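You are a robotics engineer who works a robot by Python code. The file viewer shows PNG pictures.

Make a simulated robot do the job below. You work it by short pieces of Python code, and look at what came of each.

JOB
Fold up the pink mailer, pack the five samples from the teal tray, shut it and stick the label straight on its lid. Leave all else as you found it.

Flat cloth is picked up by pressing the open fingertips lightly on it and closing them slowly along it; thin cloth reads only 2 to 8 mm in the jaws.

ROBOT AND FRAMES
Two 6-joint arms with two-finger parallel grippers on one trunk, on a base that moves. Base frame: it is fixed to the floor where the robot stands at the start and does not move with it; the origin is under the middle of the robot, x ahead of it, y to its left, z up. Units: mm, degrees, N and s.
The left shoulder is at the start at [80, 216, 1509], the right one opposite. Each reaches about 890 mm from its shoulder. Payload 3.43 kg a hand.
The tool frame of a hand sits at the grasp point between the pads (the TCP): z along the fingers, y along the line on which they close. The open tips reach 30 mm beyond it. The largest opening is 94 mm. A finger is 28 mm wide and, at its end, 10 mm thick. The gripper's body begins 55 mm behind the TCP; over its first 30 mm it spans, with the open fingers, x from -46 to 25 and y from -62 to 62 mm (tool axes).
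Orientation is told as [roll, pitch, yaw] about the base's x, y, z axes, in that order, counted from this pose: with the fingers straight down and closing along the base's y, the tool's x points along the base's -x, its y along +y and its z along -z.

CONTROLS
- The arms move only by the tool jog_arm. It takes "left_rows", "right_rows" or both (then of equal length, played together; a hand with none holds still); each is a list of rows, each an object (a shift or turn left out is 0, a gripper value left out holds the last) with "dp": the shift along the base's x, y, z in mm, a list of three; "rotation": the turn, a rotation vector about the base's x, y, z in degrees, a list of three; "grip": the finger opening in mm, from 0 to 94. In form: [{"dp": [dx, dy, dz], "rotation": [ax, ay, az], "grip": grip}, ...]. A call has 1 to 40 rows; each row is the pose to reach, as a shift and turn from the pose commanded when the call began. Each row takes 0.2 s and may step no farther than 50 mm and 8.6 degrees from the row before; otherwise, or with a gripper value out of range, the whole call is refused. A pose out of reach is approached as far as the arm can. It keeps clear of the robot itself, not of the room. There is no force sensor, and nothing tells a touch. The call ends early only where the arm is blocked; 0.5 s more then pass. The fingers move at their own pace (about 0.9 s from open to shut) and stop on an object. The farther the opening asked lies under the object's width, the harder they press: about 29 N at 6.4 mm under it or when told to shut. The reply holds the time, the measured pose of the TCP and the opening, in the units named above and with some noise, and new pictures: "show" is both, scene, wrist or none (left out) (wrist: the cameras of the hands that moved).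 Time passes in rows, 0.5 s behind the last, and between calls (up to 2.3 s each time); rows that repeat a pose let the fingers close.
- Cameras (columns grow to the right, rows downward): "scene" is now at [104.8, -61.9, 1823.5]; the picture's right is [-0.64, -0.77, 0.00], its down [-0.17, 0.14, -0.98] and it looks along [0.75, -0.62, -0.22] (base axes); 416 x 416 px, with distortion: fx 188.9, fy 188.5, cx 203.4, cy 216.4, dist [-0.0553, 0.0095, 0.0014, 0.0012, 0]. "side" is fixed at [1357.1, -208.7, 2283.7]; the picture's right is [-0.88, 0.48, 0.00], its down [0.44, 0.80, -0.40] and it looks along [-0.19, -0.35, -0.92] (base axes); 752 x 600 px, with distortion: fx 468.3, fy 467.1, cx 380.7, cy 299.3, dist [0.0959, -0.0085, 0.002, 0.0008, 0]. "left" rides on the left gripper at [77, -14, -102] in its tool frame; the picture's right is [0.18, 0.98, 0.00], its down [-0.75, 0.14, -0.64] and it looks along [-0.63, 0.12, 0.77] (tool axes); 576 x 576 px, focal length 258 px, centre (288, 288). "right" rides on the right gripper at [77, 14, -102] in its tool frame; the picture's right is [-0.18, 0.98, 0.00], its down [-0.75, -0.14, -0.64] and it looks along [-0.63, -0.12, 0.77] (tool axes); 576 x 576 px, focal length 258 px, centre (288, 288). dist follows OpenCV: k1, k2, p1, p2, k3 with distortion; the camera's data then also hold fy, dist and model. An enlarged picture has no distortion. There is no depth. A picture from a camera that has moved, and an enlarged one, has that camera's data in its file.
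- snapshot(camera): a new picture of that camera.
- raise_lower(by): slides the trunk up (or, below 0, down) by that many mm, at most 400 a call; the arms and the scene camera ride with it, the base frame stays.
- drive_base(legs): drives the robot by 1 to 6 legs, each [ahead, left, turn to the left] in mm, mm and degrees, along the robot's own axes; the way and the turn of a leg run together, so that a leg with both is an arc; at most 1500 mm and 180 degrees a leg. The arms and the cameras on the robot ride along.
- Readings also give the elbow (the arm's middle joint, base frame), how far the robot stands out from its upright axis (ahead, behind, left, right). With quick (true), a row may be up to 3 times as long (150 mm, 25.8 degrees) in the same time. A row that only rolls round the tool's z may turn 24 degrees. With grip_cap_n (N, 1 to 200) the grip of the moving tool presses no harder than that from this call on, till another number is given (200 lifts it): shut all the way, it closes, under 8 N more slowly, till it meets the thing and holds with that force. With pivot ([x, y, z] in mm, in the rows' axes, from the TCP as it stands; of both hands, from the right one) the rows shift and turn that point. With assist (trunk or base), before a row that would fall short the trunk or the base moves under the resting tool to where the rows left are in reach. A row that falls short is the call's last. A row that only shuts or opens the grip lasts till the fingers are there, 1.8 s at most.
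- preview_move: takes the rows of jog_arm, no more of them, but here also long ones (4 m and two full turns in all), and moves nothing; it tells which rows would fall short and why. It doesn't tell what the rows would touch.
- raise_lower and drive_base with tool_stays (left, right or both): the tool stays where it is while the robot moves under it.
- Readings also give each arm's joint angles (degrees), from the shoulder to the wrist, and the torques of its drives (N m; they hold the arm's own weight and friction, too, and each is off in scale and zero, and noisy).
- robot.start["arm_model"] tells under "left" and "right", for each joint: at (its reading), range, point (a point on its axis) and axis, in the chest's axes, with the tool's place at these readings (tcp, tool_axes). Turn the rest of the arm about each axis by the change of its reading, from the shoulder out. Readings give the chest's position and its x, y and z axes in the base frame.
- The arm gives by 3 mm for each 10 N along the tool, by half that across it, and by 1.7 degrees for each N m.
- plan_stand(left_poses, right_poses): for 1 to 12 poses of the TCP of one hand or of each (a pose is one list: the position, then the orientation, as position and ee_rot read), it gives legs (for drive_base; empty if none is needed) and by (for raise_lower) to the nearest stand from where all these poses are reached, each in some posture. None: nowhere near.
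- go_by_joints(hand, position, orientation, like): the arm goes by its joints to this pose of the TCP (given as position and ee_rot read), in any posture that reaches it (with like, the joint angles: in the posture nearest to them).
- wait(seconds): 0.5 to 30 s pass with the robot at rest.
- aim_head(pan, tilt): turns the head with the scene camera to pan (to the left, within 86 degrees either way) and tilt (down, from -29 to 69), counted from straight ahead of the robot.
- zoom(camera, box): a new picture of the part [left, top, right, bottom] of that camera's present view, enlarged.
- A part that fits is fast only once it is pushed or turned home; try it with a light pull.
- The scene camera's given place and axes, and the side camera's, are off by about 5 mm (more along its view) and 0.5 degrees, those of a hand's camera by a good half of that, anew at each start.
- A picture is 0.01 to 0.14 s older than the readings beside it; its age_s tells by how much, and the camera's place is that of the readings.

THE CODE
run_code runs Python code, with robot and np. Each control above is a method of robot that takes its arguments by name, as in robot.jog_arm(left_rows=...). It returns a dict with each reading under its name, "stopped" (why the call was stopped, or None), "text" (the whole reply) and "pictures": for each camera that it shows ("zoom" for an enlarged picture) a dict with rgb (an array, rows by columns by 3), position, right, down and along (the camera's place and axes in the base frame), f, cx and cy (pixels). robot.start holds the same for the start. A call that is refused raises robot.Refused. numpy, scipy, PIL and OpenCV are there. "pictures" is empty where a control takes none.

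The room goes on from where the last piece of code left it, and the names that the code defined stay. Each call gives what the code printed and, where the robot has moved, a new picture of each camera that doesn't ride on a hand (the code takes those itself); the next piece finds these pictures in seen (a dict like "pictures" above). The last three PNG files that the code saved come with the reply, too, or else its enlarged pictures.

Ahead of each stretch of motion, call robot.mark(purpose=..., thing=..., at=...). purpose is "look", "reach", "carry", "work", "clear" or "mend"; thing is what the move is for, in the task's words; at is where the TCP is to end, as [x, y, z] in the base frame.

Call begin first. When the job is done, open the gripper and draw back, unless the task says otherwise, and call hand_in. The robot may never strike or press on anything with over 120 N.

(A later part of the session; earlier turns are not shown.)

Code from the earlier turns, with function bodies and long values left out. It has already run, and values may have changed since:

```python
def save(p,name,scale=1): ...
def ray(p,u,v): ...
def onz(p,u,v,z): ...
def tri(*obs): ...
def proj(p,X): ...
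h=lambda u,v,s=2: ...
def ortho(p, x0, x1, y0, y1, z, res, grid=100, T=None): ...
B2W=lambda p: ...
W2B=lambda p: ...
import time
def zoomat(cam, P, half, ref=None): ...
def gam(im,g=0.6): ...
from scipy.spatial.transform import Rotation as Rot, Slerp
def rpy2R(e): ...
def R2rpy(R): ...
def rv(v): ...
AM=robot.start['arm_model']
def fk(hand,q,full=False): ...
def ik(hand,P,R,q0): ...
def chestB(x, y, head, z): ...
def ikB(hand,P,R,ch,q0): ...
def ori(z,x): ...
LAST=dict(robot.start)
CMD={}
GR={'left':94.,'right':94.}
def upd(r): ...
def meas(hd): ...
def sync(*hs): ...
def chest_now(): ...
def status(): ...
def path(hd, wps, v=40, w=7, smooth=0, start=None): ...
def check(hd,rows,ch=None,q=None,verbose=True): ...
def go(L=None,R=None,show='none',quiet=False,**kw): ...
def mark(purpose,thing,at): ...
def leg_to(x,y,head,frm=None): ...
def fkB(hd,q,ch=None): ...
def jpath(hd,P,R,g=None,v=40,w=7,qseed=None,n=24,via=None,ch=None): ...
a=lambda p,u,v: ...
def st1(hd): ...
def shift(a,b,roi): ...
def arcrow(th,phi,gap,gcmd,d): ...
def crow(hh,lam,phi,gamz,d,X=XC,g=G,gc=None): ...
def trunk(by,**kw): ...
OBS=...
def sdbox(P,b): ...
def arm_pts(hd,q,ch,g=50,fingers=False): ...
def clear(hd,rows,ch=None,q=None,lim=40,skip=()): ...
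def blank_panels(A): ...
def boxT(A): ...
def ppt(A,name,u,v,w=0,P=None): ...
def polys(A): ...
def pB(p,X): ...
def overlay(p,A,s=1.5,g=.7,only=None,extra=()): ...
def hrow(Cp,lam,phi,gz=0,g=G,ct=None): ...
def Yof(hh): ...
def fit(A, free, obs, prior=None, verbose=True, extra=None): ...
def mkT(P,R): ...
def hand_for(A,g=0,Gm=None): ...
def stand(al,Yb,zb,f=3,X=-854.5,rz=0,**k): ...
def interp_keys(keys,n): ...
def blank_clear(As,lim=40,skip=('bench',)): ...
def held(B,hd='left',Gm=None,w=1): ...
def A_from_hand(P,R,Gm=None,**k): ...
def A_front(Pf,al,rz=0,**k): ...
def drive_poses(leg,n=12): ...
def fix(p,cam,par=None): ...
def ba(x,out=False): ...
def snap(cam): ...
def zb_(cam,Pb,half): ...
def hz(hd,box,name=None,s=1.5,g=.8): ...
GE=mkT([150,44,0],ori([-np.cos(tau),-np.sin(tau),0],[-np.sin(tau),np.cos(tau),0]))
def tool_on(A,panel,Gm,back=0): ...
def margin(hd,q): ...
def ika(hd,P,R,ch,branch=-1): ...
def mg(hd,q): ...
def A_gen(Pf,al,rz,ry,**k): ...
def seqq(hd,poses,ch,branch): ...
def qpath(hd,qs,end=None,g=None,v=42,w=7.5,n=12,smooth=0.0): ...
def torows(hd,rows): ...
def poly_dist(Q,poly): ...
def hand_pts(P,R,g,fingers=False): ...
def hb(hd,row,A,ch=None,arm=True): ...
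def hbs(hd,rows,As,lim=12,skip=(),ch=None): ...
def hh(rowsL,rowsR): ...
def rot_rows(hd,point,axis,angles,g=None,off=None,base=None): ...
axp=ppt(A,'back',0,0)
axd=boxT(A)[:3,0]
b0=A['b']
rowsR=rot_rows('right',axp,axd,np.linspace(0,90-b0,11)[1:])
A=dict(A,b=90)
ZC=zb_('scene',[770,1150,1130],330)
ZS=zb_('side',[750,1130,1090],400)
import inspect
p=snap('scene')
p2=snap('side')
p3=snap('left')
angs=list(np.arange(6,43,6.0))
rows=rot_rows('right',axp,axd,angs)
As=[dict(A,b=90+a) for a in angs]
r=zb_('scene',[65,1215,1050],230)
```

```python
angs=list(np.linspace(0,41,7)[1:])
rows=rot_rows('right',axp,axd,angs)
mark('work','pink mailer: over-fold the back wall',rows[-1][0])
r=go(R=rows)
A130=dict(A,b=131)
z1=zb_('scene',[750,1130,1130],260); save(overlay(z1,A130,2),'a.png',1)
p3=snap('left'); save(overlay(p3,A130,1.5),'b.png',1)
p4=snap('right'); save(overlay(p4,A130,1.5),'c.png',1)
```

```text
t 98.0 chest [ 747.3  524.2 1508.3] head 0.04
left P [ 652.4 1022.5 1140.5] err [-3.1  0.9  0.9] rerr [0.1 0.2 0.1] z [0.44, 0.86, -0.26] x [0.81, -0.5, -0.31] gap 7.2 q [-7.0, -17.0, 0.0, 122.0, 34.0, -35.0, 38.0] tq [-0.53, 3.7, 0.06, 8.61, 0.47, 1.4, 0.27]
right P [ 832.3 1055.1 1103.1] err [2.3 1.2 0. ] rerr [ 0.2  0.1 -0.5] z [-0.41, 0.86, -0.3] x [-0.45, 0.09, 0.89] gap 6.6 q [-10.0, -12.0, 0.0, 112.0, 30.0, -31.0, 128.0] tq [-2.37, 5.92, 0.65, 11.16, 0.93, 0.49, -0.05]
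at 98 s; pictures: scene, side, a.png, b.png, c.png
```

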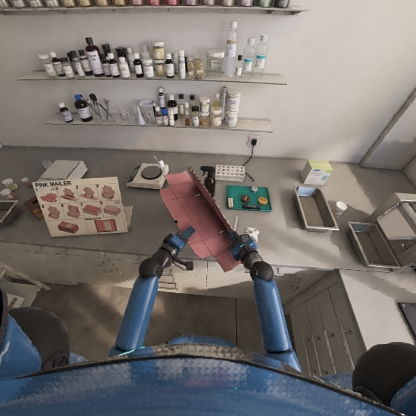

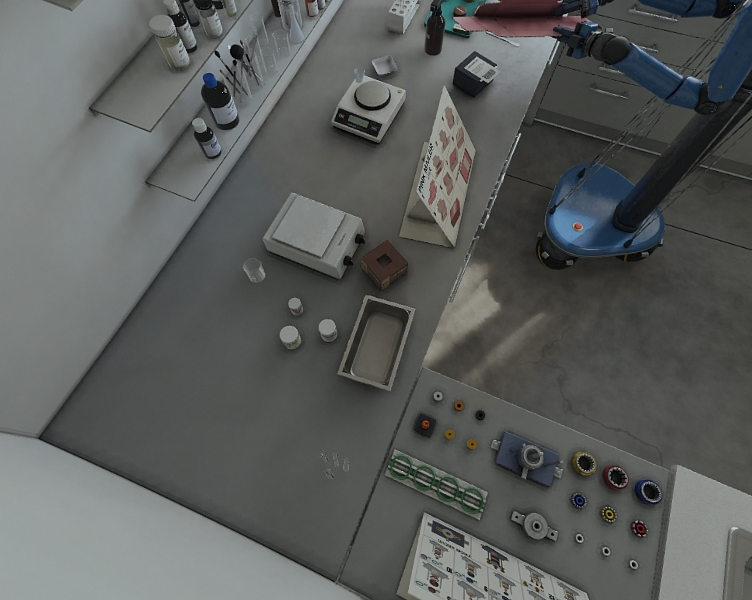

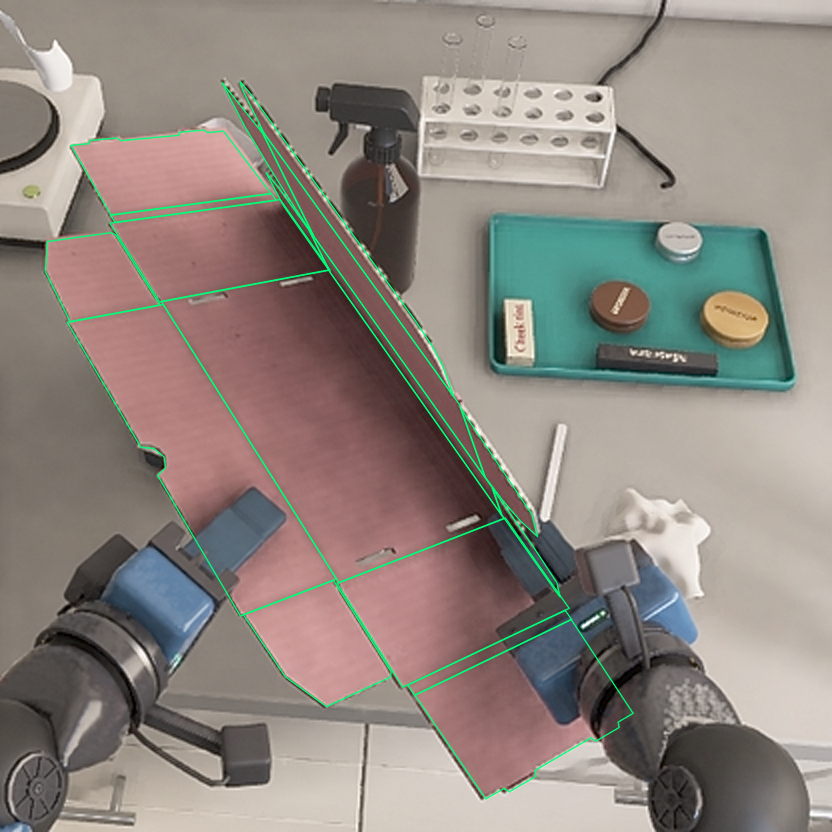

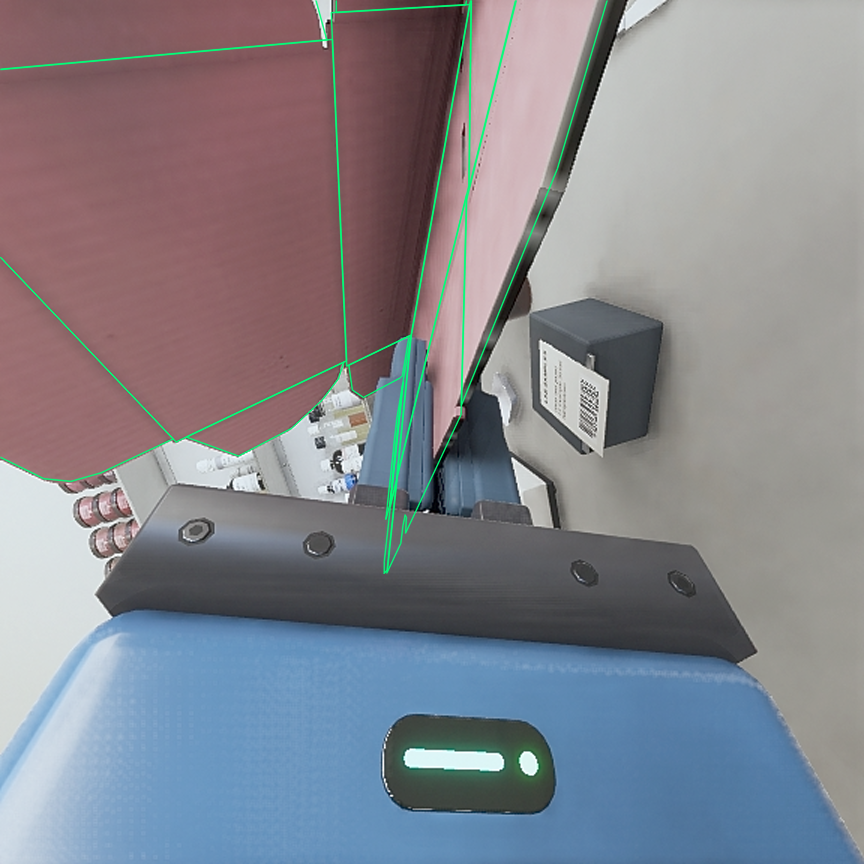

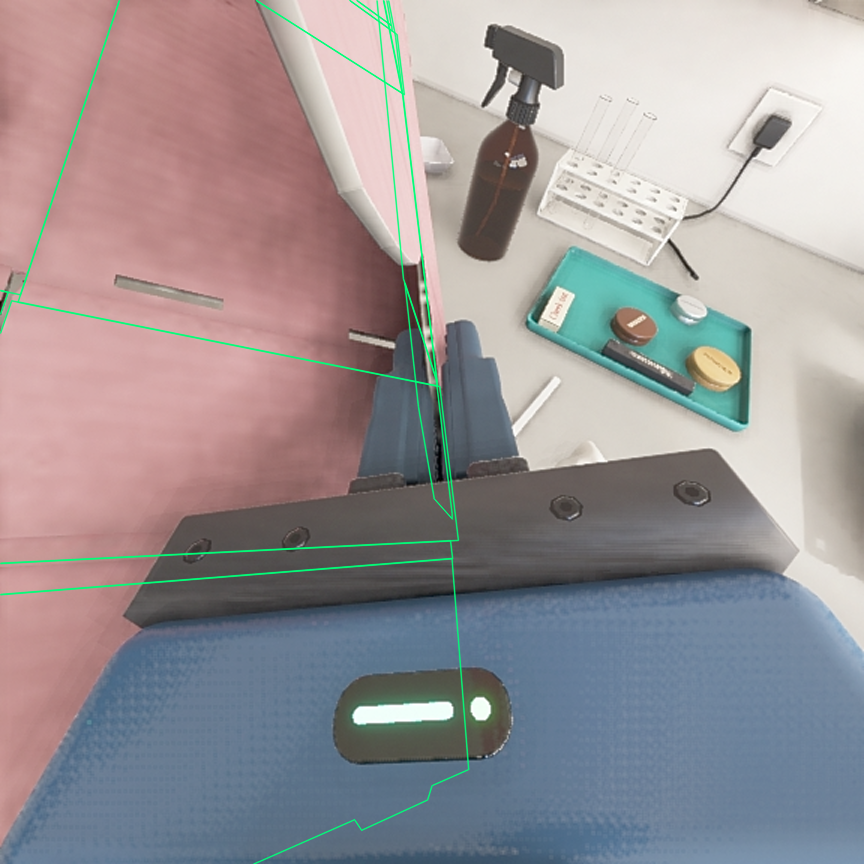

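```python
angs=list(np.linspace(0,-51,8)[1:])
rows=rot_rows('right',axp,axd,angs)
gs=[0,0,10,24,40,56,64]
rows=[(p,r_,g) for (p,r_,_),g in zip(rows,gs)]
hbs('right',rows,[dict(A,b=131+a) for a in angs],10)
clear('right',rows)
mark('work','pink mailer: let the back wall come back upright',rows[-1][0])
r=go(R=rows)
z1=zb_('scene',[750,1130,1130],260); save(z1,'a.png',2)
p3=snap('left'); save(p3,'b.png',1.5)
p4=snap('right'); save(p4,'c.png',1.5)
```

```text
right to blank {('back', 'fing'): (9.4, 1), ('ebr', 'fing'): (0.8, 1)}
right n 7 ikerr 0.0 jump 8 min [ -6. -11.   0.  98.  38. -65. 127.] max [  9.   0.   0. 112.  69. -38. 138.] end [  9.   0.   0.  98.  69. -65. 138.]
  clearances {}
t 99.8 chest [ 748.4  523.9 1507.9] head 0.04
left P [ 654.9 1024.5 1137.7] err [-0.6  2.9 -1.9] rerr [-0.1  0.1  0.1] z [0.44, 0.86, -0.27] x [0.81, -0.5, -0.3] gap 7.2 q [-8.0, -17.0, 0.0, 122.0, 33.0, -35.0, 38.0] tq [0.19, 2.71, 0.05, 8.66, 0.3, 1.23, 0.23]
right P [ 863.2 1080.2 1098.3] err [0.7 0.9 0. ] rerr [ 0.2 -0.1 -0.3] z [-0.76, 0.6, -0.27] x [0.14, 0.54, 0.83] gap 64.4 q [9.0, 0.0, 0.0, 98.0, 69.0, -64.0, 138.0] tq [0.81, 11.38, 0.57, 10.57, 1.0, 0.56, 0.0]
at 100 s; pictures: scene, side, a.png, b.png, c.png
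```

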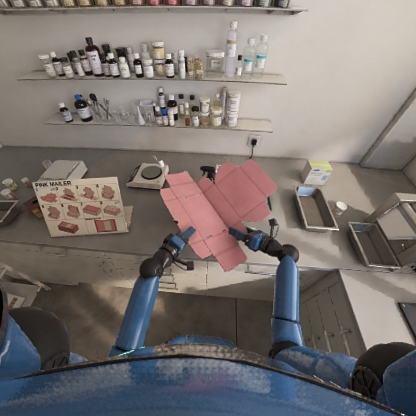

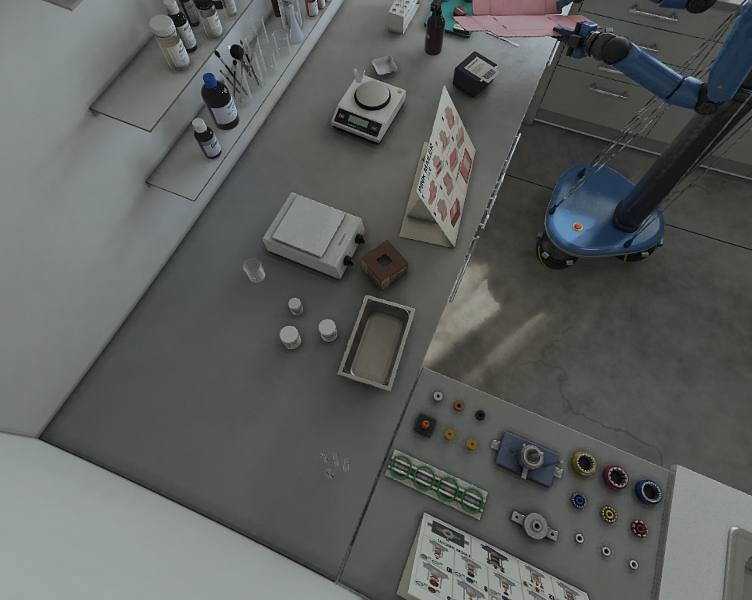

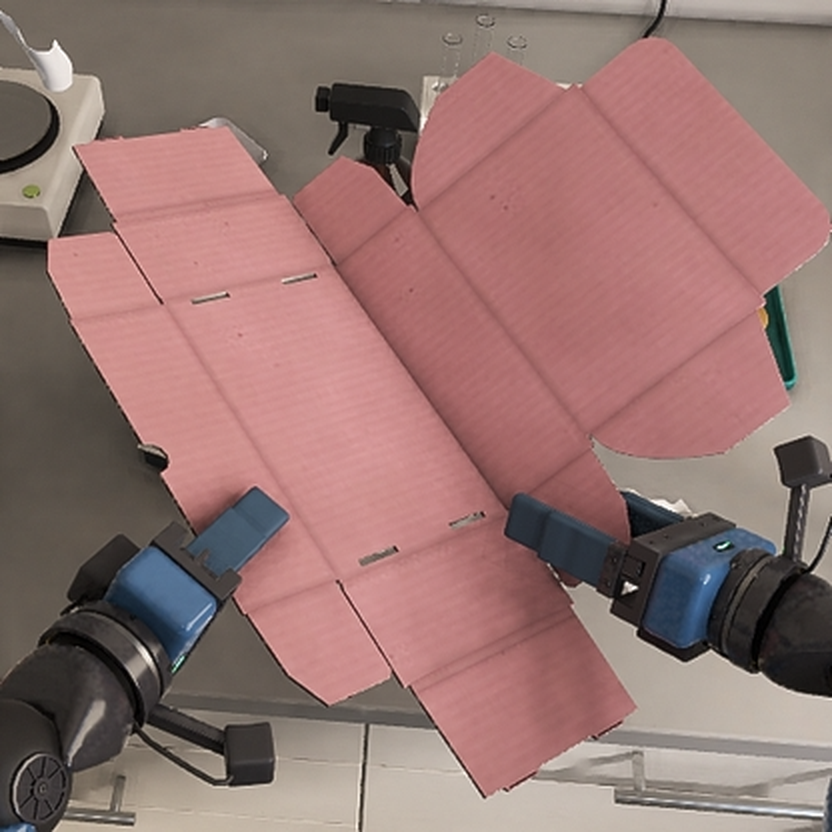

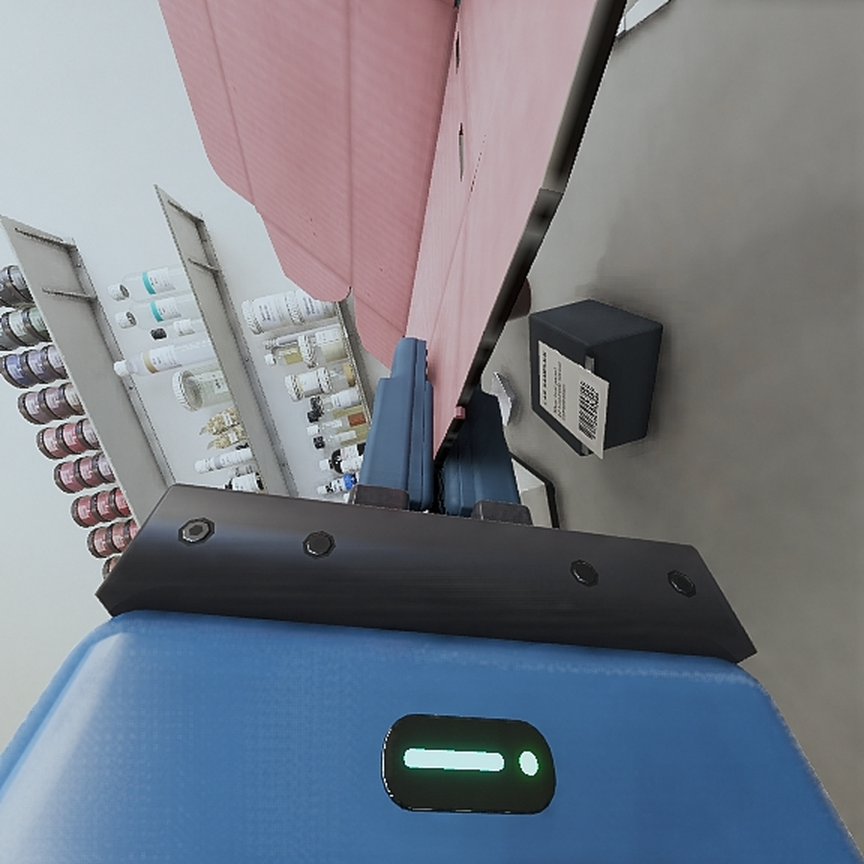

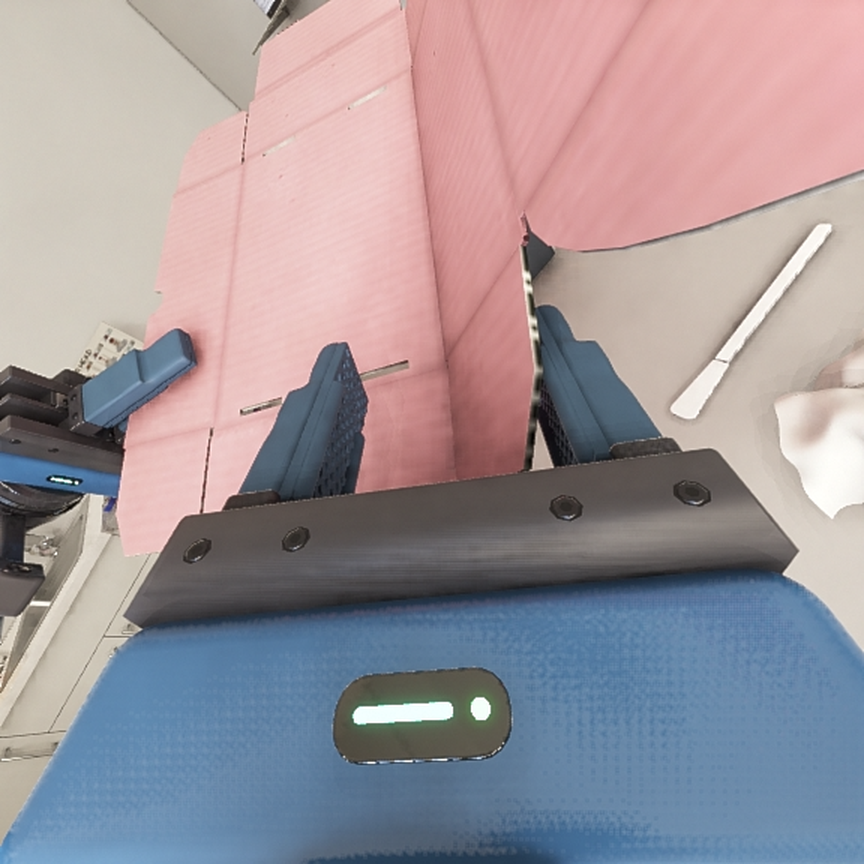

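```python
obs=[(z1,2,76,146,'il',65.7,68.3),(z1,2,223,127,'il',-65.7,68.3),(z1,2,484,797,'ir',65.7,68.3),(z1,2,636,708,'ir',-65.7,68.3),
(z1,2,581,86,'lid',-102.5,140),(z1,2,762,301,'lid',102.5,140),(z1,2,414,207,'back',-110,70.6),(z1,2,591,437,'back',110,70.6),(z1,2,335,264,'base',-112.6,71.7),(z1,2,490,53,'dl',111.5,61.3),(z1,2,789,405,'dr',-111.5,61.3)]
print(polys(A)['il'].round(0)[[0,1,2,-1]], pB(z1,polys(A)['il'][[2,-1]])*2, pB(z1,polys(A)['ir'][[2,-1]])*2)
```

```text
[[ 538. 1255. 1169.]
 [ 636. 1339. 1122.]
 [ 594. 1391. 1135.]
 [ 500. 1310. 1180.]] [[222.5 130. ]
 [ 69.8 144.2]] [[484.8 798. ]
 [632.2 712.3]]
at 100 s; pictures: none, as the robot has not moved
```

```python
obs=[(z1,2,223,127,'il',65.7,68.3),(z1,2,76,146,'il',-65.7,68.3),(z1,2,484,797,'ir',65.7,68.3),(z1,2,636,708,'ir',-65.7,68.3),
(z1,2,581,86,'lid',-102.5,140),(z1,2,762,301,'lid',102.5,140),(z1,2,414,207,'back',-110,70.6),(z1,2,591,437,'back',110,70.6),(z1,2,335,264,'base',-112.6,71.7),(z1,2,490,53,'dl',111.5,61.3),(z1,2,789,405,'dr',-111.5,61.3)]
A1=fit(dict(A,b=50),['x','y','z','rx','ry','rz','f','b','lid'],obs,extra=held)
for e in [0,10,20]:
    print(e,hb('right',(*meas('right'),64.4),dict(A1,ebr=e))[('ebr','fing')])
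save(overlay(z1,dict(A1,ebr=10),2),'a.png',1); save(overlay(p3,dict(A1,ebr=10),1.5),'b.png',1); save(overlay(p4,dict(A1,ebr=10),1.5),'c.png',1)
```

```text
{'x': 701.4, 'y': 1147.5, 'z': 1111.3, 'rx': -17.6, 'ry': 10.8, 'rz': -50.1, 'f': 3.4, 'b': 48.6, 'lid': 1.5} res [2.9 2.7 0.6 1.  3.9 2.5 2.2 5.6 2.3 2.1 1.2]
0 0.6479586888957201
10 7.802314154158559
20 12.570826891686352
at 100 s; pictures: a.png, b.png, c.png
```

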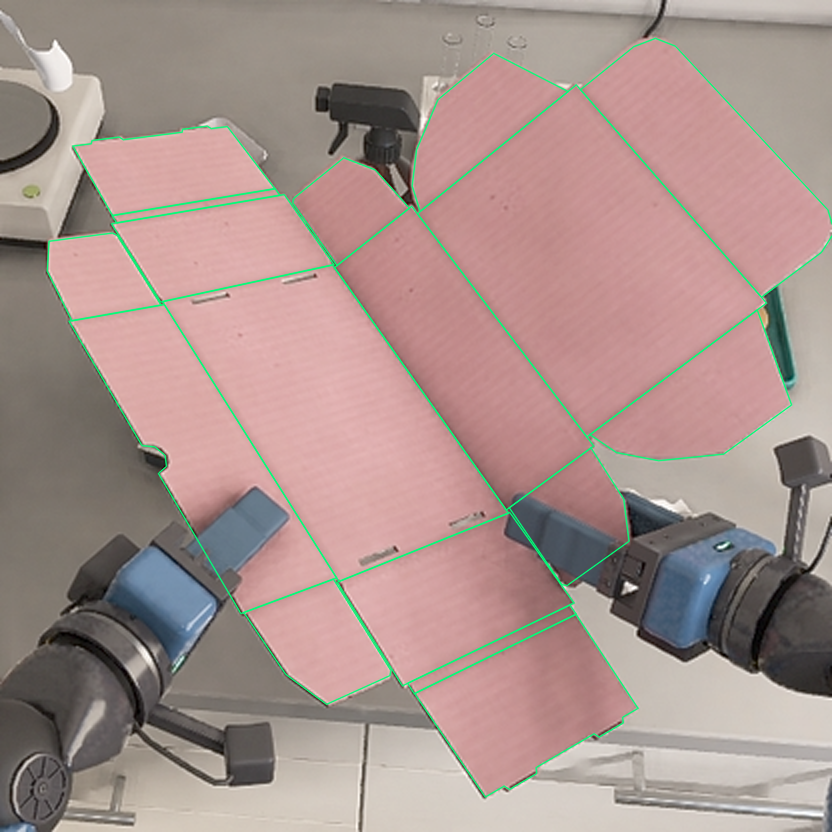

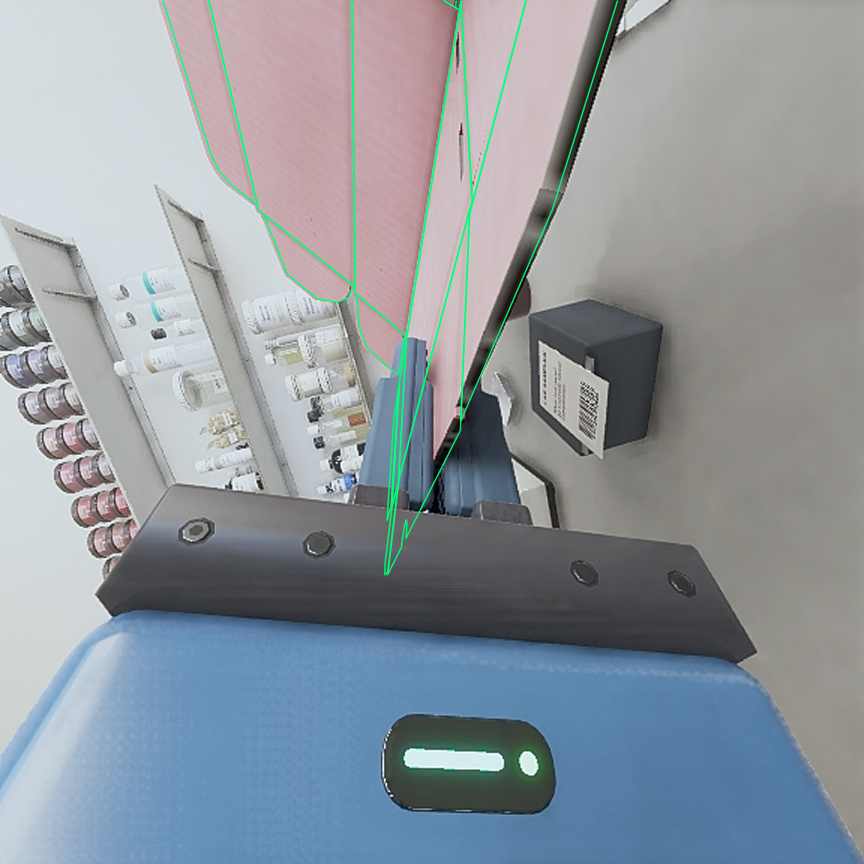

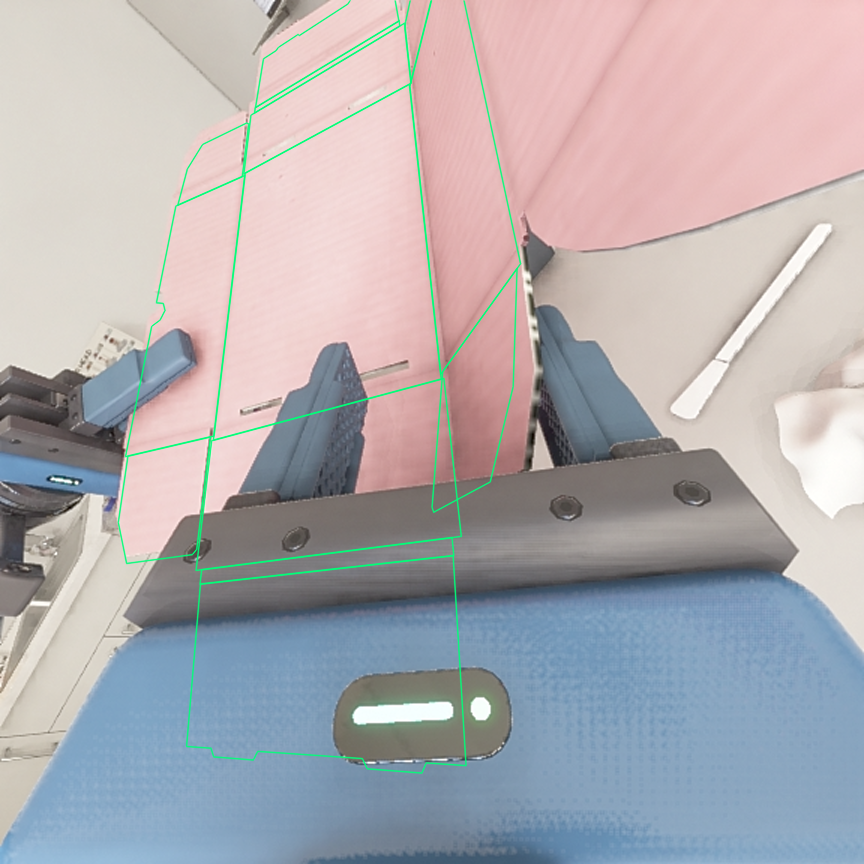

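```python
from scipy.optimize import minimize
A=dict(A1,ebr=0)
print(np.array(AM['left']['range']), np.array(AM['right']['range']))
# grasp in the ear frame
Tb=blank_panels({'b':50})['back'][0]; Te=blank_panels({'b':50})['ebr'][0]
GEe=np.linalg.inv(Te)@Tb@GE; print(GEe)
POSE=('x','y','z','rx','ry','rz')
def lerpA(A0,A1_,s):
    ks=set(A0)|set(A1_); out={k:A0.get(k,0)+(A1_.get(k,0)-A0.get(k,0))*s for k in ks}
    R0_,R1_=boxT(A0)[:3,:3],boxT(A1_)[:3,:3]
    Rs=rv(Rot.from_matrix(R1_@R0_.T).as_rotvec(degrees=True)*s)@R0_
    e=Rot.from_matrix(Rs).as_euler('yxz',degrees=True); out['ry'],out['rx'],out['rz']=e
    return out
def seqA(keys,n):
    out=[]
    for a_,b_,m in zip(keys,keys[1:],n): out+=[lerpA(a_,b_,s) for s in np.linspace(0,1,m+1)[1:]]
    return out
ch=chest_now()
def ang(Ra,Rb): return np.degrees(Rot.from_matrix(Ra@Rb.T).magnitude())
def bmin(A_,skip=()):
    X=np.vstack(list(polys(A_).values())); return min(sdbox(X,b).min() for k,b in OBS.items() if k in('bench','disp','spray','tray','tissue','card','rack','pan2') and k not in skip)
def armmin(hd,q,g=6,ch=None):
    Aa,ra,_=arm_pts(hd,q,chest_now() if ch is None else ch,g); return min((sdbox(Aa,OBS[k])-ra).min() for k in('bench','disp','spray','card','tissue')),Aa,ra
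def evalseq(As,fl,fr,verbose=False,ch=None):
    ch=chest_now() if ch is None else ch
    m=99;cl=999;aa=999;L=0;prev=None
    for A_ in As:
        l=fl(A_);r_=fr(A_);ql=ika('left',l[0],l[1],ch);qr=ika('right',r_[0],r_[1],ch)
        if ql is None or qr is None: return -99,0,0,999
        m=min(m,mg('left',ql),mg('right',qr))
        c1,Al,ra=armmin('left',ql,6,ch);c2,Ar,rb=armmin('right',qr,6,ch); cl=min(cl,c1,c2,bmin(A_))
        aa=min(aa,(np.linalg.norm(Al[:,None]-Ar[None],axis=2)-ra[:,None]-rb[None]).min())
        if prev is not None: L+=np.abs(ql-prev[0]).max()+np.abs(qr-prev[1]).max()
        prev=(ql,qr)
        if verbose: print(np.round(ql).astype(int),np.round(qr).astype(int),round(c1),round(c2),round(bmin(A_)))
    return m,cl,aa,L
fl=lambda A_:hand_for(A_); fr=lambda A_:tool_on(A_,'ebr',GEe)
K0=dict(A,b=56)
def cost(x):
    K1=dict(K0,f=126,**dict(zip(POSE,x)))
    m,cl,aa,L=evalseq([K0]+seqA([K0,K1],[4]),fl,fr)
    return 3*max(0,15-m)+max(0,50-cl)*.5+max(0,35-aa)+.1*L
t0=time.time();best=[]
for rx0,rz0 in((30,-30),(60,-20),(10,-60),(40,10)):
    x0=np.array([720,1120,1150,rx0,5,rz0],float)
    s=minimize(cost,x0,method='Nelder-Mead',options=dict(maxfev=300,initial_simplex=np.vstack([x0,x0+np.diag([40,40,40,15,15,15])])))
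    print(s.fun,s.x,time.time()-t0);best.append((s.fun,s.x))
best.sort(key=lambda a:a[0]);K1=dict(K0,f=126,**dict(zip(POSE,best[0][1])))
print(evalseq([K0]+seqA([K0,K1],[8]),fl,fr,True))
```

```text
[[-107.  107.]
 [ -66.  124.]
 [   0.    0.]
 [   2.  147.]
 [-164.  164.]
 [-115.  115.]
 [-172.  172.]] [[-107.  107.]
 [ -66.  124.]
 [   0.    0.]
 [   2.  147.]
 [-164.  164.]
 [-115.  115.]
 [-172.  172.]]
[[ -0.9  -0.    0.5 -44. ]
 [ -0.5   0.   -0.9  40. ]
 [  0.   -1.   -0.    0. ]
 [  0.    0.    0.    1. ]]
10.65518227519214 [ 626.2 1153.7 1058.3   44.7   19.6  -58.4] 11.448583364486694
10.455383756613063 [ 624.8 1211.3 1132.3   48.5   29.   -63.4] 21.97501802444458
10.467550440572488 [ 619.8 1218.5 1124.6   51.2   29.9  -65.2] 32.74997639656067
10.37222035902683 [ 512.9 1306.2 1196.4   69.1   73.  -103.2] 43.03927946090698
[ -7 -17   0 121  34 -35  38] [ 12   6   0  85  81 -73 145] 206 118 87
[ -4 -14   0 119  33 -37  34] [  8   7   0  89  76 -66 140] 197 139 104
[ -2 -12   0 116  29 -37  34] [  3   7   0  93  71 -60 136] 190 168 121
[ -1  -8   0 113  23 -37  37] [ -2   8   0  96  65 -54 131] 184 201 122
[ -1  -4   0 110  15 -36  42] [ -7  10   0  97  59 -48 126] 165 224 97
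[ -2   0   0 105   6 -37  48] [-11  11   0  98  52 -41 121] 147 218 80
[ -2   5   0 100  -2 -39  55] [-16  13   0  96  45 -35 116] 133 216 73
[ -3  11   0  95  -9 -42  62] [-21  16   0  93  38 -29 110] 127 213 66
[ -3  18   0  88 -14 -45  67] [-24  19   0  89  33 -22 103] 134 210 55
(21.89739217427692, np.float64(55.41482979910131), np.float64(34.75676905468221), np.float64(104.83867147581209))
at 100 s; pictures: none, as the robot has not moved
```

```python
K0=A_from_hand(*CMD['left'],f=2,b=55)
print({k:round(v,1) for k,v in K0.items()})
Pp,Rp=fr(K0); print(Pp,CMD['right'][0],ang(Rp,CMD['right'][1]))
rows0=path('right',[(Pp,Rp,0)],v=20,w=6); print(len(rows0))
K1=dict(K0,f=126,**dict(zip(POSE,[630,1175,1095,46,24,-60])))
As=seqA([K0,K1],[10])
rl=[hand_for(a_) for a_ in As]; rr_=[(*fr(a_),0) for a_ in As]
print(evalseq(As,fl,fr))
clear('left',rl); clear('right',rows0+rr_); hbs('left',rl,As,15); hbs('right',rr_,As,15); hh(rl,rr_); blank_clear(As)
def steps(hd,rows):
    P=[CMD[hd][0]]+[r_[0] for r_ in rows];Rr_=[CMD[hd][1]]+[r_[1] for r_ in rows]
    print('  steps',hd,max(np.linalg.norm(a_-b_) for a_,b_ in zip(P,P[1:])).round(1),max(ang(a_,b_) for a_,b_ in zip(Rr_,Rr_[1:])).round(1))
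steps('left',rl);steps('right',rows0+rr_)
```

```text
{'f': 2, 'b': 55, 'x': np.float64(701.8), 'y': np.float64(1143.8), 'z': np.float64(1111.7), 'ry': np.float64(11.1), 'rx': np.float64(-19.0), 'rz': np.float64(-49.8)}
[ 872.9 1086.6 1086.4] [ 862.4 1079.3 1098.3] 23.928813973772527
4
(29.517463660605927, np.float64(89.82307046384501), np.float64(36.06494971704777), np.float64(91.35539946229453))
left n 10 ikerr 0.0 jump 10 min [-24. -17.   0.  99. -32. -83.  44.] max [ -9.  10.   0. 123.  23. -39.  69.] end [-24.  10.   0.  99. -32. -83.  69.]
  clearances {}
right n 14 ikerr 0.0 jump 4 min [ -9.  -3.   0.  84.  50. -74. 117.] max [ 13.   6.   0. 108.  82. -42. 146.] end [ -9.  -3.   0. 108.  50. -42. 117.]
  clearances {}
   left to blank {('base', 'fing'): (4.7, 9), ('front', 'fing'): (1.7, 0)}
   right to blank {('back', 'fing'): (9.9, 9), ('ebr', 'fing'): (1.7, 0), ('dr', 'cam'): (11.7, 9)}
   arm to arm (36.1, 9)
  blank clearances {}
  steps left 13.3 6.0
  steps right 12.5 6.6
at 100 s; pictures: none, as the robot has not moved
```

```python
mark('reach','pink mailer: back-right ear',Pp)
rows0=[(p,r_,g) for (p,r_,_),g in zip(rows0,[44,22,0,0])]+[(Pp,Rp,0)]
r=go(R=rows0)
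print(LAST['right_finger_gap'])
if LAST['right_finger_gap']<9 and not r['stopped']:
    mark('work','pink mailer: fold the front wall',rl[-1][0])
    r=go(L=rl,R=rr_)
z1=zb_('scene',[680,1130,1150],280); save(overlay(z1,K1,2),'a.png',1)
p3=snap('left'); save(overlay(p3,K1,1.5),'b.png',1)
p4=snap('right'); save(overlay(p4,K1,1.5),'c.png',1)
```

```text
t 101.4 chest [ 748.1  523.5 1507.9] head 0.04
left P [ 653.9 1022.2 1139.6] err [-1.5  0.6  0. ] rerr [-0.   0.   0.2] z [0.44, 0.86, -0.26] x [0.81, -0.5, -0.3] gap 7.2 q [-8.0, -17.0, 0.0, 122.0, 34.0, -35.0, 38.0] tq [-0.31, 2.95, 0.39, 8.24, 0.29, 1.03, 0.17]
right P [ 874.6 1086.4 1086.6] err [ 1.6 -0.2  0.2] rerr [ 0.   0.  -0.4] z [-0.86, 0.49, -0.13] x [0.33, 0.74, 0.59] gap 6.5 q [13.0, 6.0, 0.0, 84.0, 82.0, -74.0, 146.0] tq [-1.27, 12.14, 0.54, 10.66, 1.38, -0.31, 0.07]
6.5
t 104.3 chest [ 748.2  523.9 1507.9] head 0.04
left P [ 634.8 1093.3 1069.7] err [-0.3  0.4  1.9] rerr [ 0.3 -0.5  0.2] z [-0.32, 0.57, -0.76] x [0.64, -0.46, -0.61] gap 7.2 q [-24.0, 10.0, 0.0, 100.0, -31.0, -83.0, 69.0] tq [0.0, 7.3, 0.19, 6.16, -0.35, 0.23, -0.43]
right P [ 781.7 1088.9 1147.4] err [0.  1.5 2.2] rerr [-0.2 -0.2 -0.2] z [-0.63, 0.74, -0.23] x [-0.32, 0.02, 0.95] gap 6.5 q [-9.0, -3.0, 0.0, 108.0, 50.0, -43.0, 118.0] tq [-0.31, 12.23, 0.59, 13.66, 1.14, 1.83, 0.02]
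at 104 s; pictures: scene, side, a.png, b.png, c.png
```

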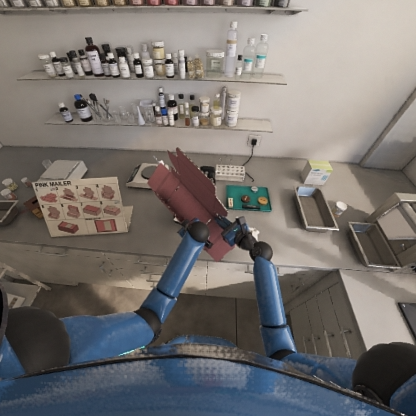

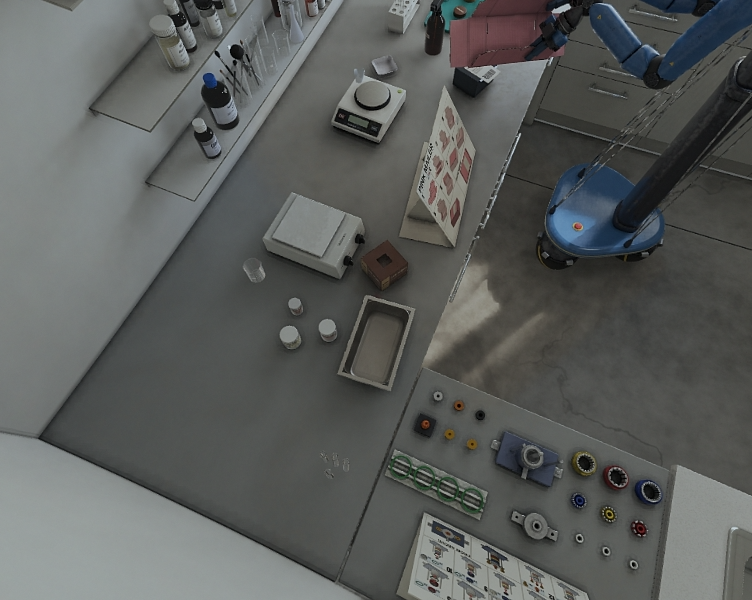

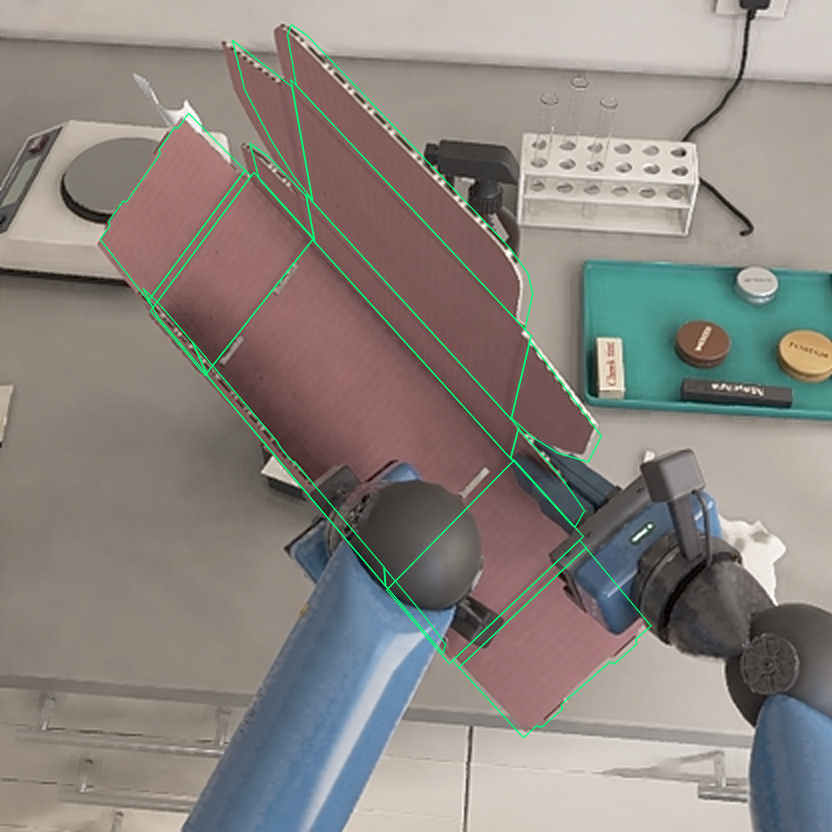

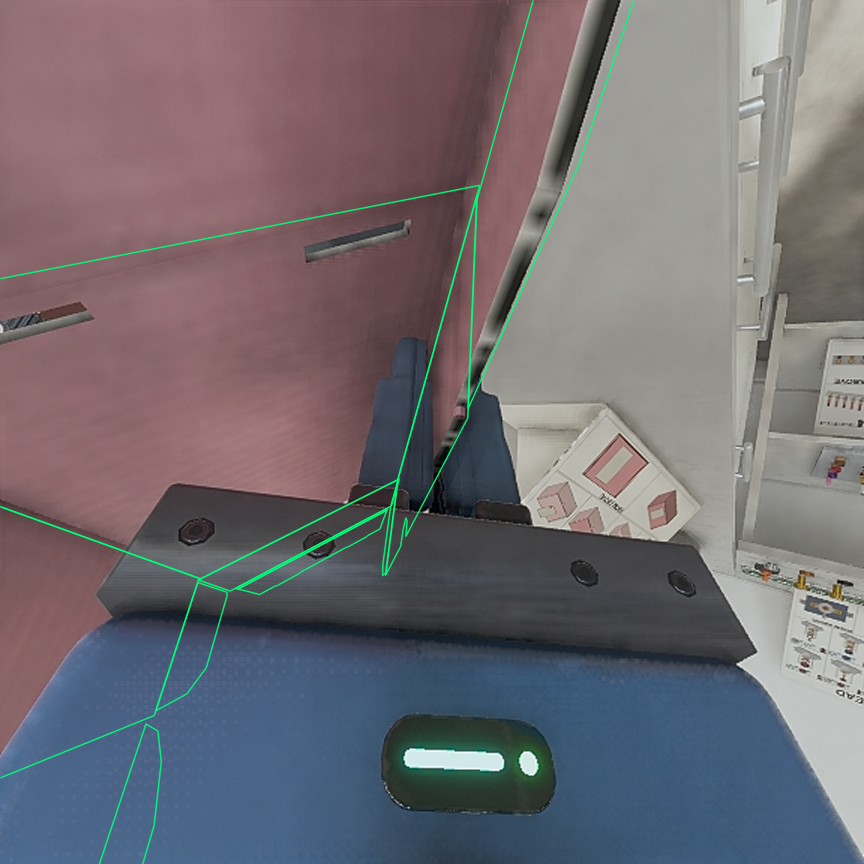

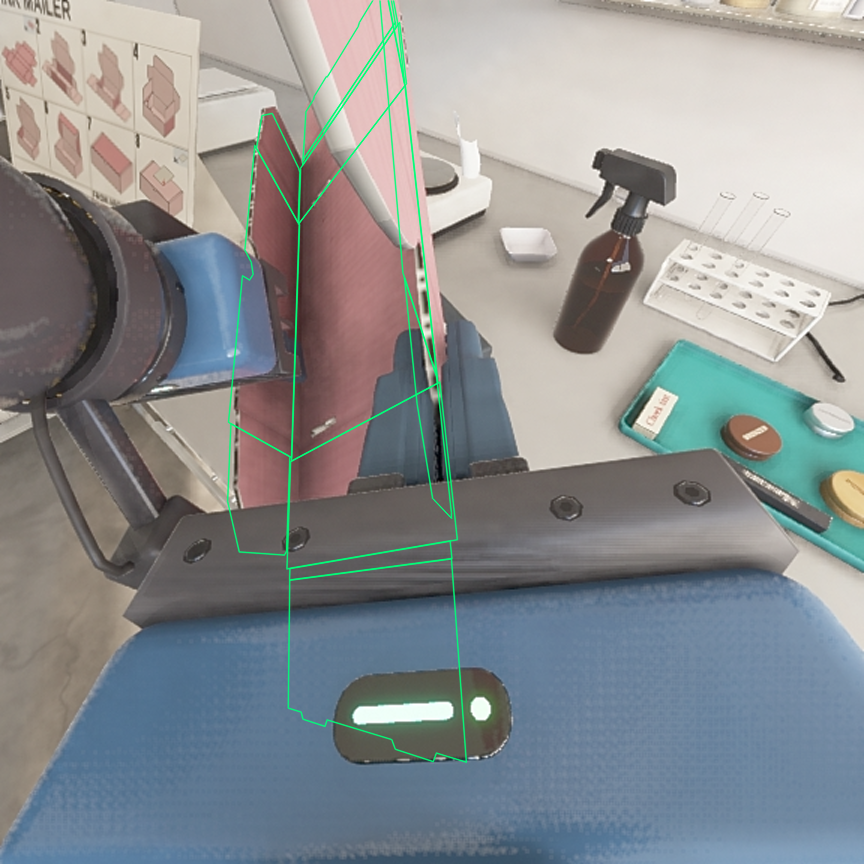

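```python
log=[]
for i in range(8):
    r=upd(robot.wait(seconds=1.5))
    row=[LAST['time_s']]
    for hd in('left','right'):
        P,R=meas(hd); row+=list(P-CMD[hd][0])+list(Rot.from_matrix(R@CMD[hd][1].T).as_rotvec(degrees=True))
    print(np.round(row,2).tolist(),np.round(LAST['left_joint torques'][4:],2).tolist(),np.round(LAST['right_joint torques'][4:],2).tolist())
z2=zb_('scene',[680,1130,1150],280); save(overlay(z2,K1,2),'a.png',1)
```

```text
[105.8, -0.42, 0.29, 2.02, 0.32, -0.46, 0.21, -0.06, 1.21, 2.28, -0.16, -0.18, -0.07] [-0.32, 0.14, -0.33] [1.14, 1.71, 0.09]
[107.3, -0.49, 0.21, 2.02, 0.32, -0.46, 0.21, -0.13, 1.13, 2.28, -0.16, -0.18, -0.07] [-0.38, 0.17, -0.35] [1.12, 1.7, 0.07]
[108.8, -0.42, 0.29, 2.02, 0.26, -0.41, 0.27, -0.13, 1.13, 2.28, -0.16, -0.18, -0.07] [-0.23, 0.17, -0.35] [1.11, 1.72, 0.06]
[110.3, -0.42, 0.29, 2.02, 0.26, -0.41, 0.27, -0.13, 1.13, 2.28, -0.16, -0.18, -0.07] [-0.32, 0.18, -0.35] [1.13, 1.71, 0.05]
[111.8, -0.42, 0.29, 2.02, 0.26, -0.41, 0.27, -0.13, 1.13, 2.28, -0.16, -0.18, -0.07] [-0.36, 0.14, -0.4] [1.11, 1.69, 0.03]
[113.3, -0.42, 0.29, 2.02, 0.26, -0.41, 0.27, -0.13, 1.13, 2.28, -0.16, -0.18, -0.07] [-0.42, 0.2, -0.35] [1.08, 1.72, 0.04]
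[114.8, -0.42, 0.29, 2.02, 0.26, -0.41, 0.27, -0.13, 1.13, 2.38, -0.16, -0.18, -0.07] [-0.34, 0.21, -0.33] [1.06, 1.71, 0.05]
[116.3, -0.42, 0.29, 2.02, 0.26, -0.54, 0.11, -0.13, 1.13, 2.28, -0.13, -0.18, -0.07] [-0.4, 0.18, -0.33] [1.08, 1.7, 0.05]
at 116 s; pictures: scene, side, a.png
```

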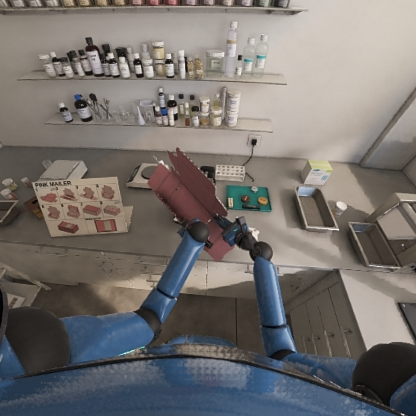

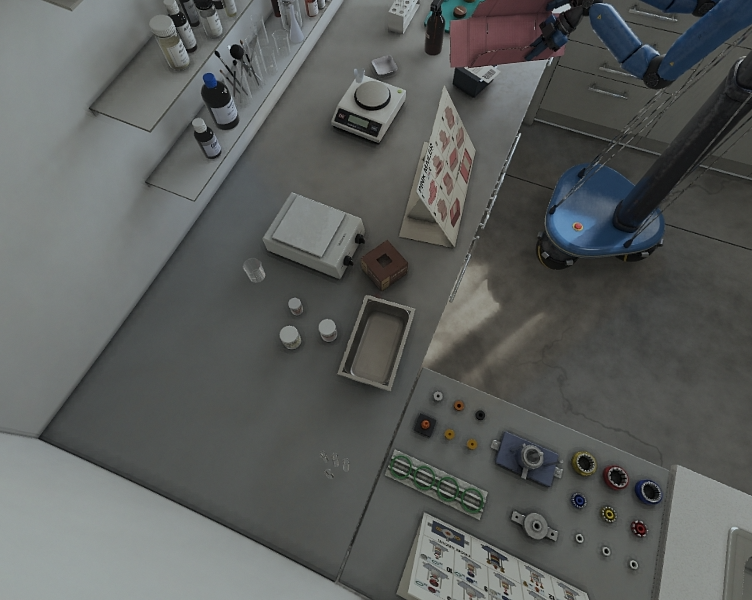

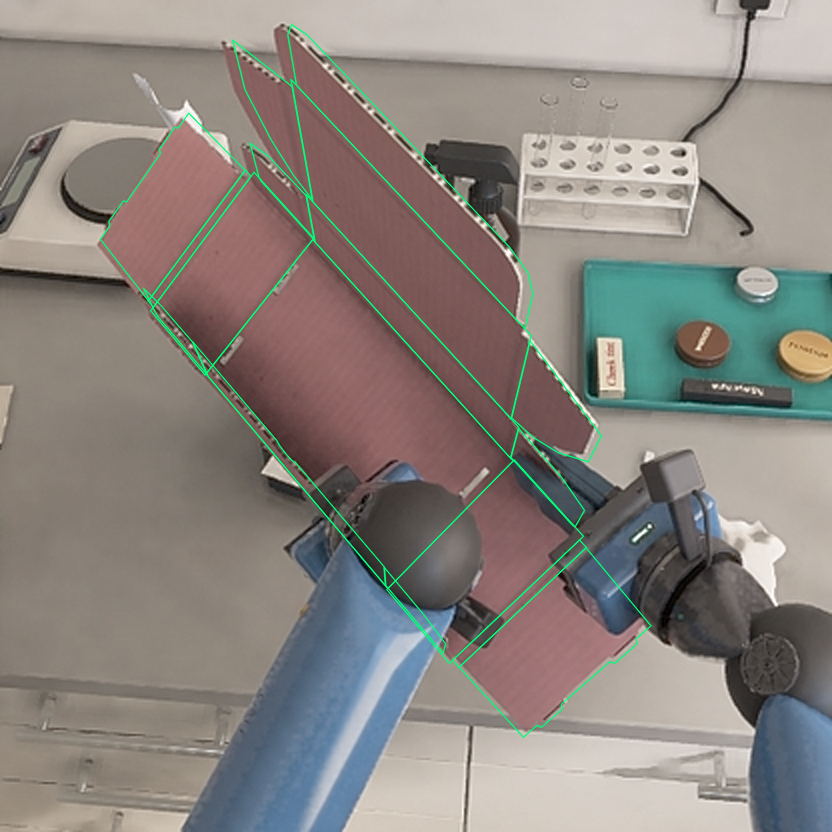

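```python
def mkK(x,e=90):
    K2=dict(K1,f=48,b=x[6],ebr=e,**dict(zip(POSE,x[:6])))
    Km=dict(lerpA(K1,K2,.5),f=62,ebr=e*.3)
    return Km,K2
def cost(x,e):
    Km,K2=mkK(x,e)
    m,cl,aa,L=evalseq([K1]+seqA([K1,Km,K2],[2,3]),fl,fr)
    return 3*max(0,18-m)+max(0,55-cl)*.5+max(0,30-aa)+.1*L+.3*max(0,abs(x[6]-55)-8)
best=[]
for e in (90,110):
  for rx0,rz0 in((10,-30),(30,0)):
    x0=np.array([700,1140,1120,rx0,10,rz0,55],float)
    s=minimize(cost,x0,args=(e,),method='Nelder-Mead',options=dict(maxfev=300,initial_simplex=np.vstack([x0,x0+np.diag([40,40,40,15,15,15,5])])))
    print(e,s.fun,s.x);best.append((s.fun,s.x,e))
best.sort(key=lambda a:a[0]);Km,K2=mkK(best[0][1],best[0][2])
print(evalseq([K1]+seqA([K1,Km,K2],[4,5]),fl,fr,True))
```

```text
90 41.07731357252265 [ 743.   955.  1169.5   13.2   42.7  -51.7   63.2]
90 91.33756041219917 [ 709.5 1151.7 1119.5   34.5   25.5    2.5   49.2]
110 40.00965738988015 [ 631.4 1036.4 1202.1    0.2   58.3  -34.1   63. ]
110 48.39272434326322 [ 590.6 1248.9 1208.7   28.1   56.8  -16.3   63.8]
[-24  10   0  99 -32 -83  69] [ -9  -3   0 108  50 -42 117] 158 212 90
[-26   1   0 108 -35 -74  76] [ -8  -5   0 106  60 -36 115] 183 202 93
[-27  -7   0 113 -41 -63  84] [ -9  -8   0 105  69 -29 115] 188 193 97
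[-29 -15   0 116 -50 -51  94] [-11 -10   0 104  77 -24 116] 194 185 101
[-29 -22   0 117 -64 -38 109] [-13 -11   0 104  82 -18 120] 198 182 102
[-33 -23   0 118 -70 -45 110] [ -22  -13    0  108    7   -9 -153] 212 183 100
[-38 -24   0 120 -75 -52 109] [ -29  -12    0  113  -30  -24 -104] 224 193 95
[-43 -25   0 121 -78 -58 108] [-33 -10   0 117 -30 -43 -94] 236 211 90
[-48 -25   0 123 -82 -65 105] [-35  -5   0 120 -23 -61 -89] 249 233 87
[-53 -26   0 124 -85 -71 101] [-33   2   0 121 -15 -78 -84] 262 258 83
(9.214723970862138, np.float64(83.47472189032254), np.float64(36.06616067106562), np.float64(487.8587731397015))
at 116 s; pictures: none, as the robot has not moved
```

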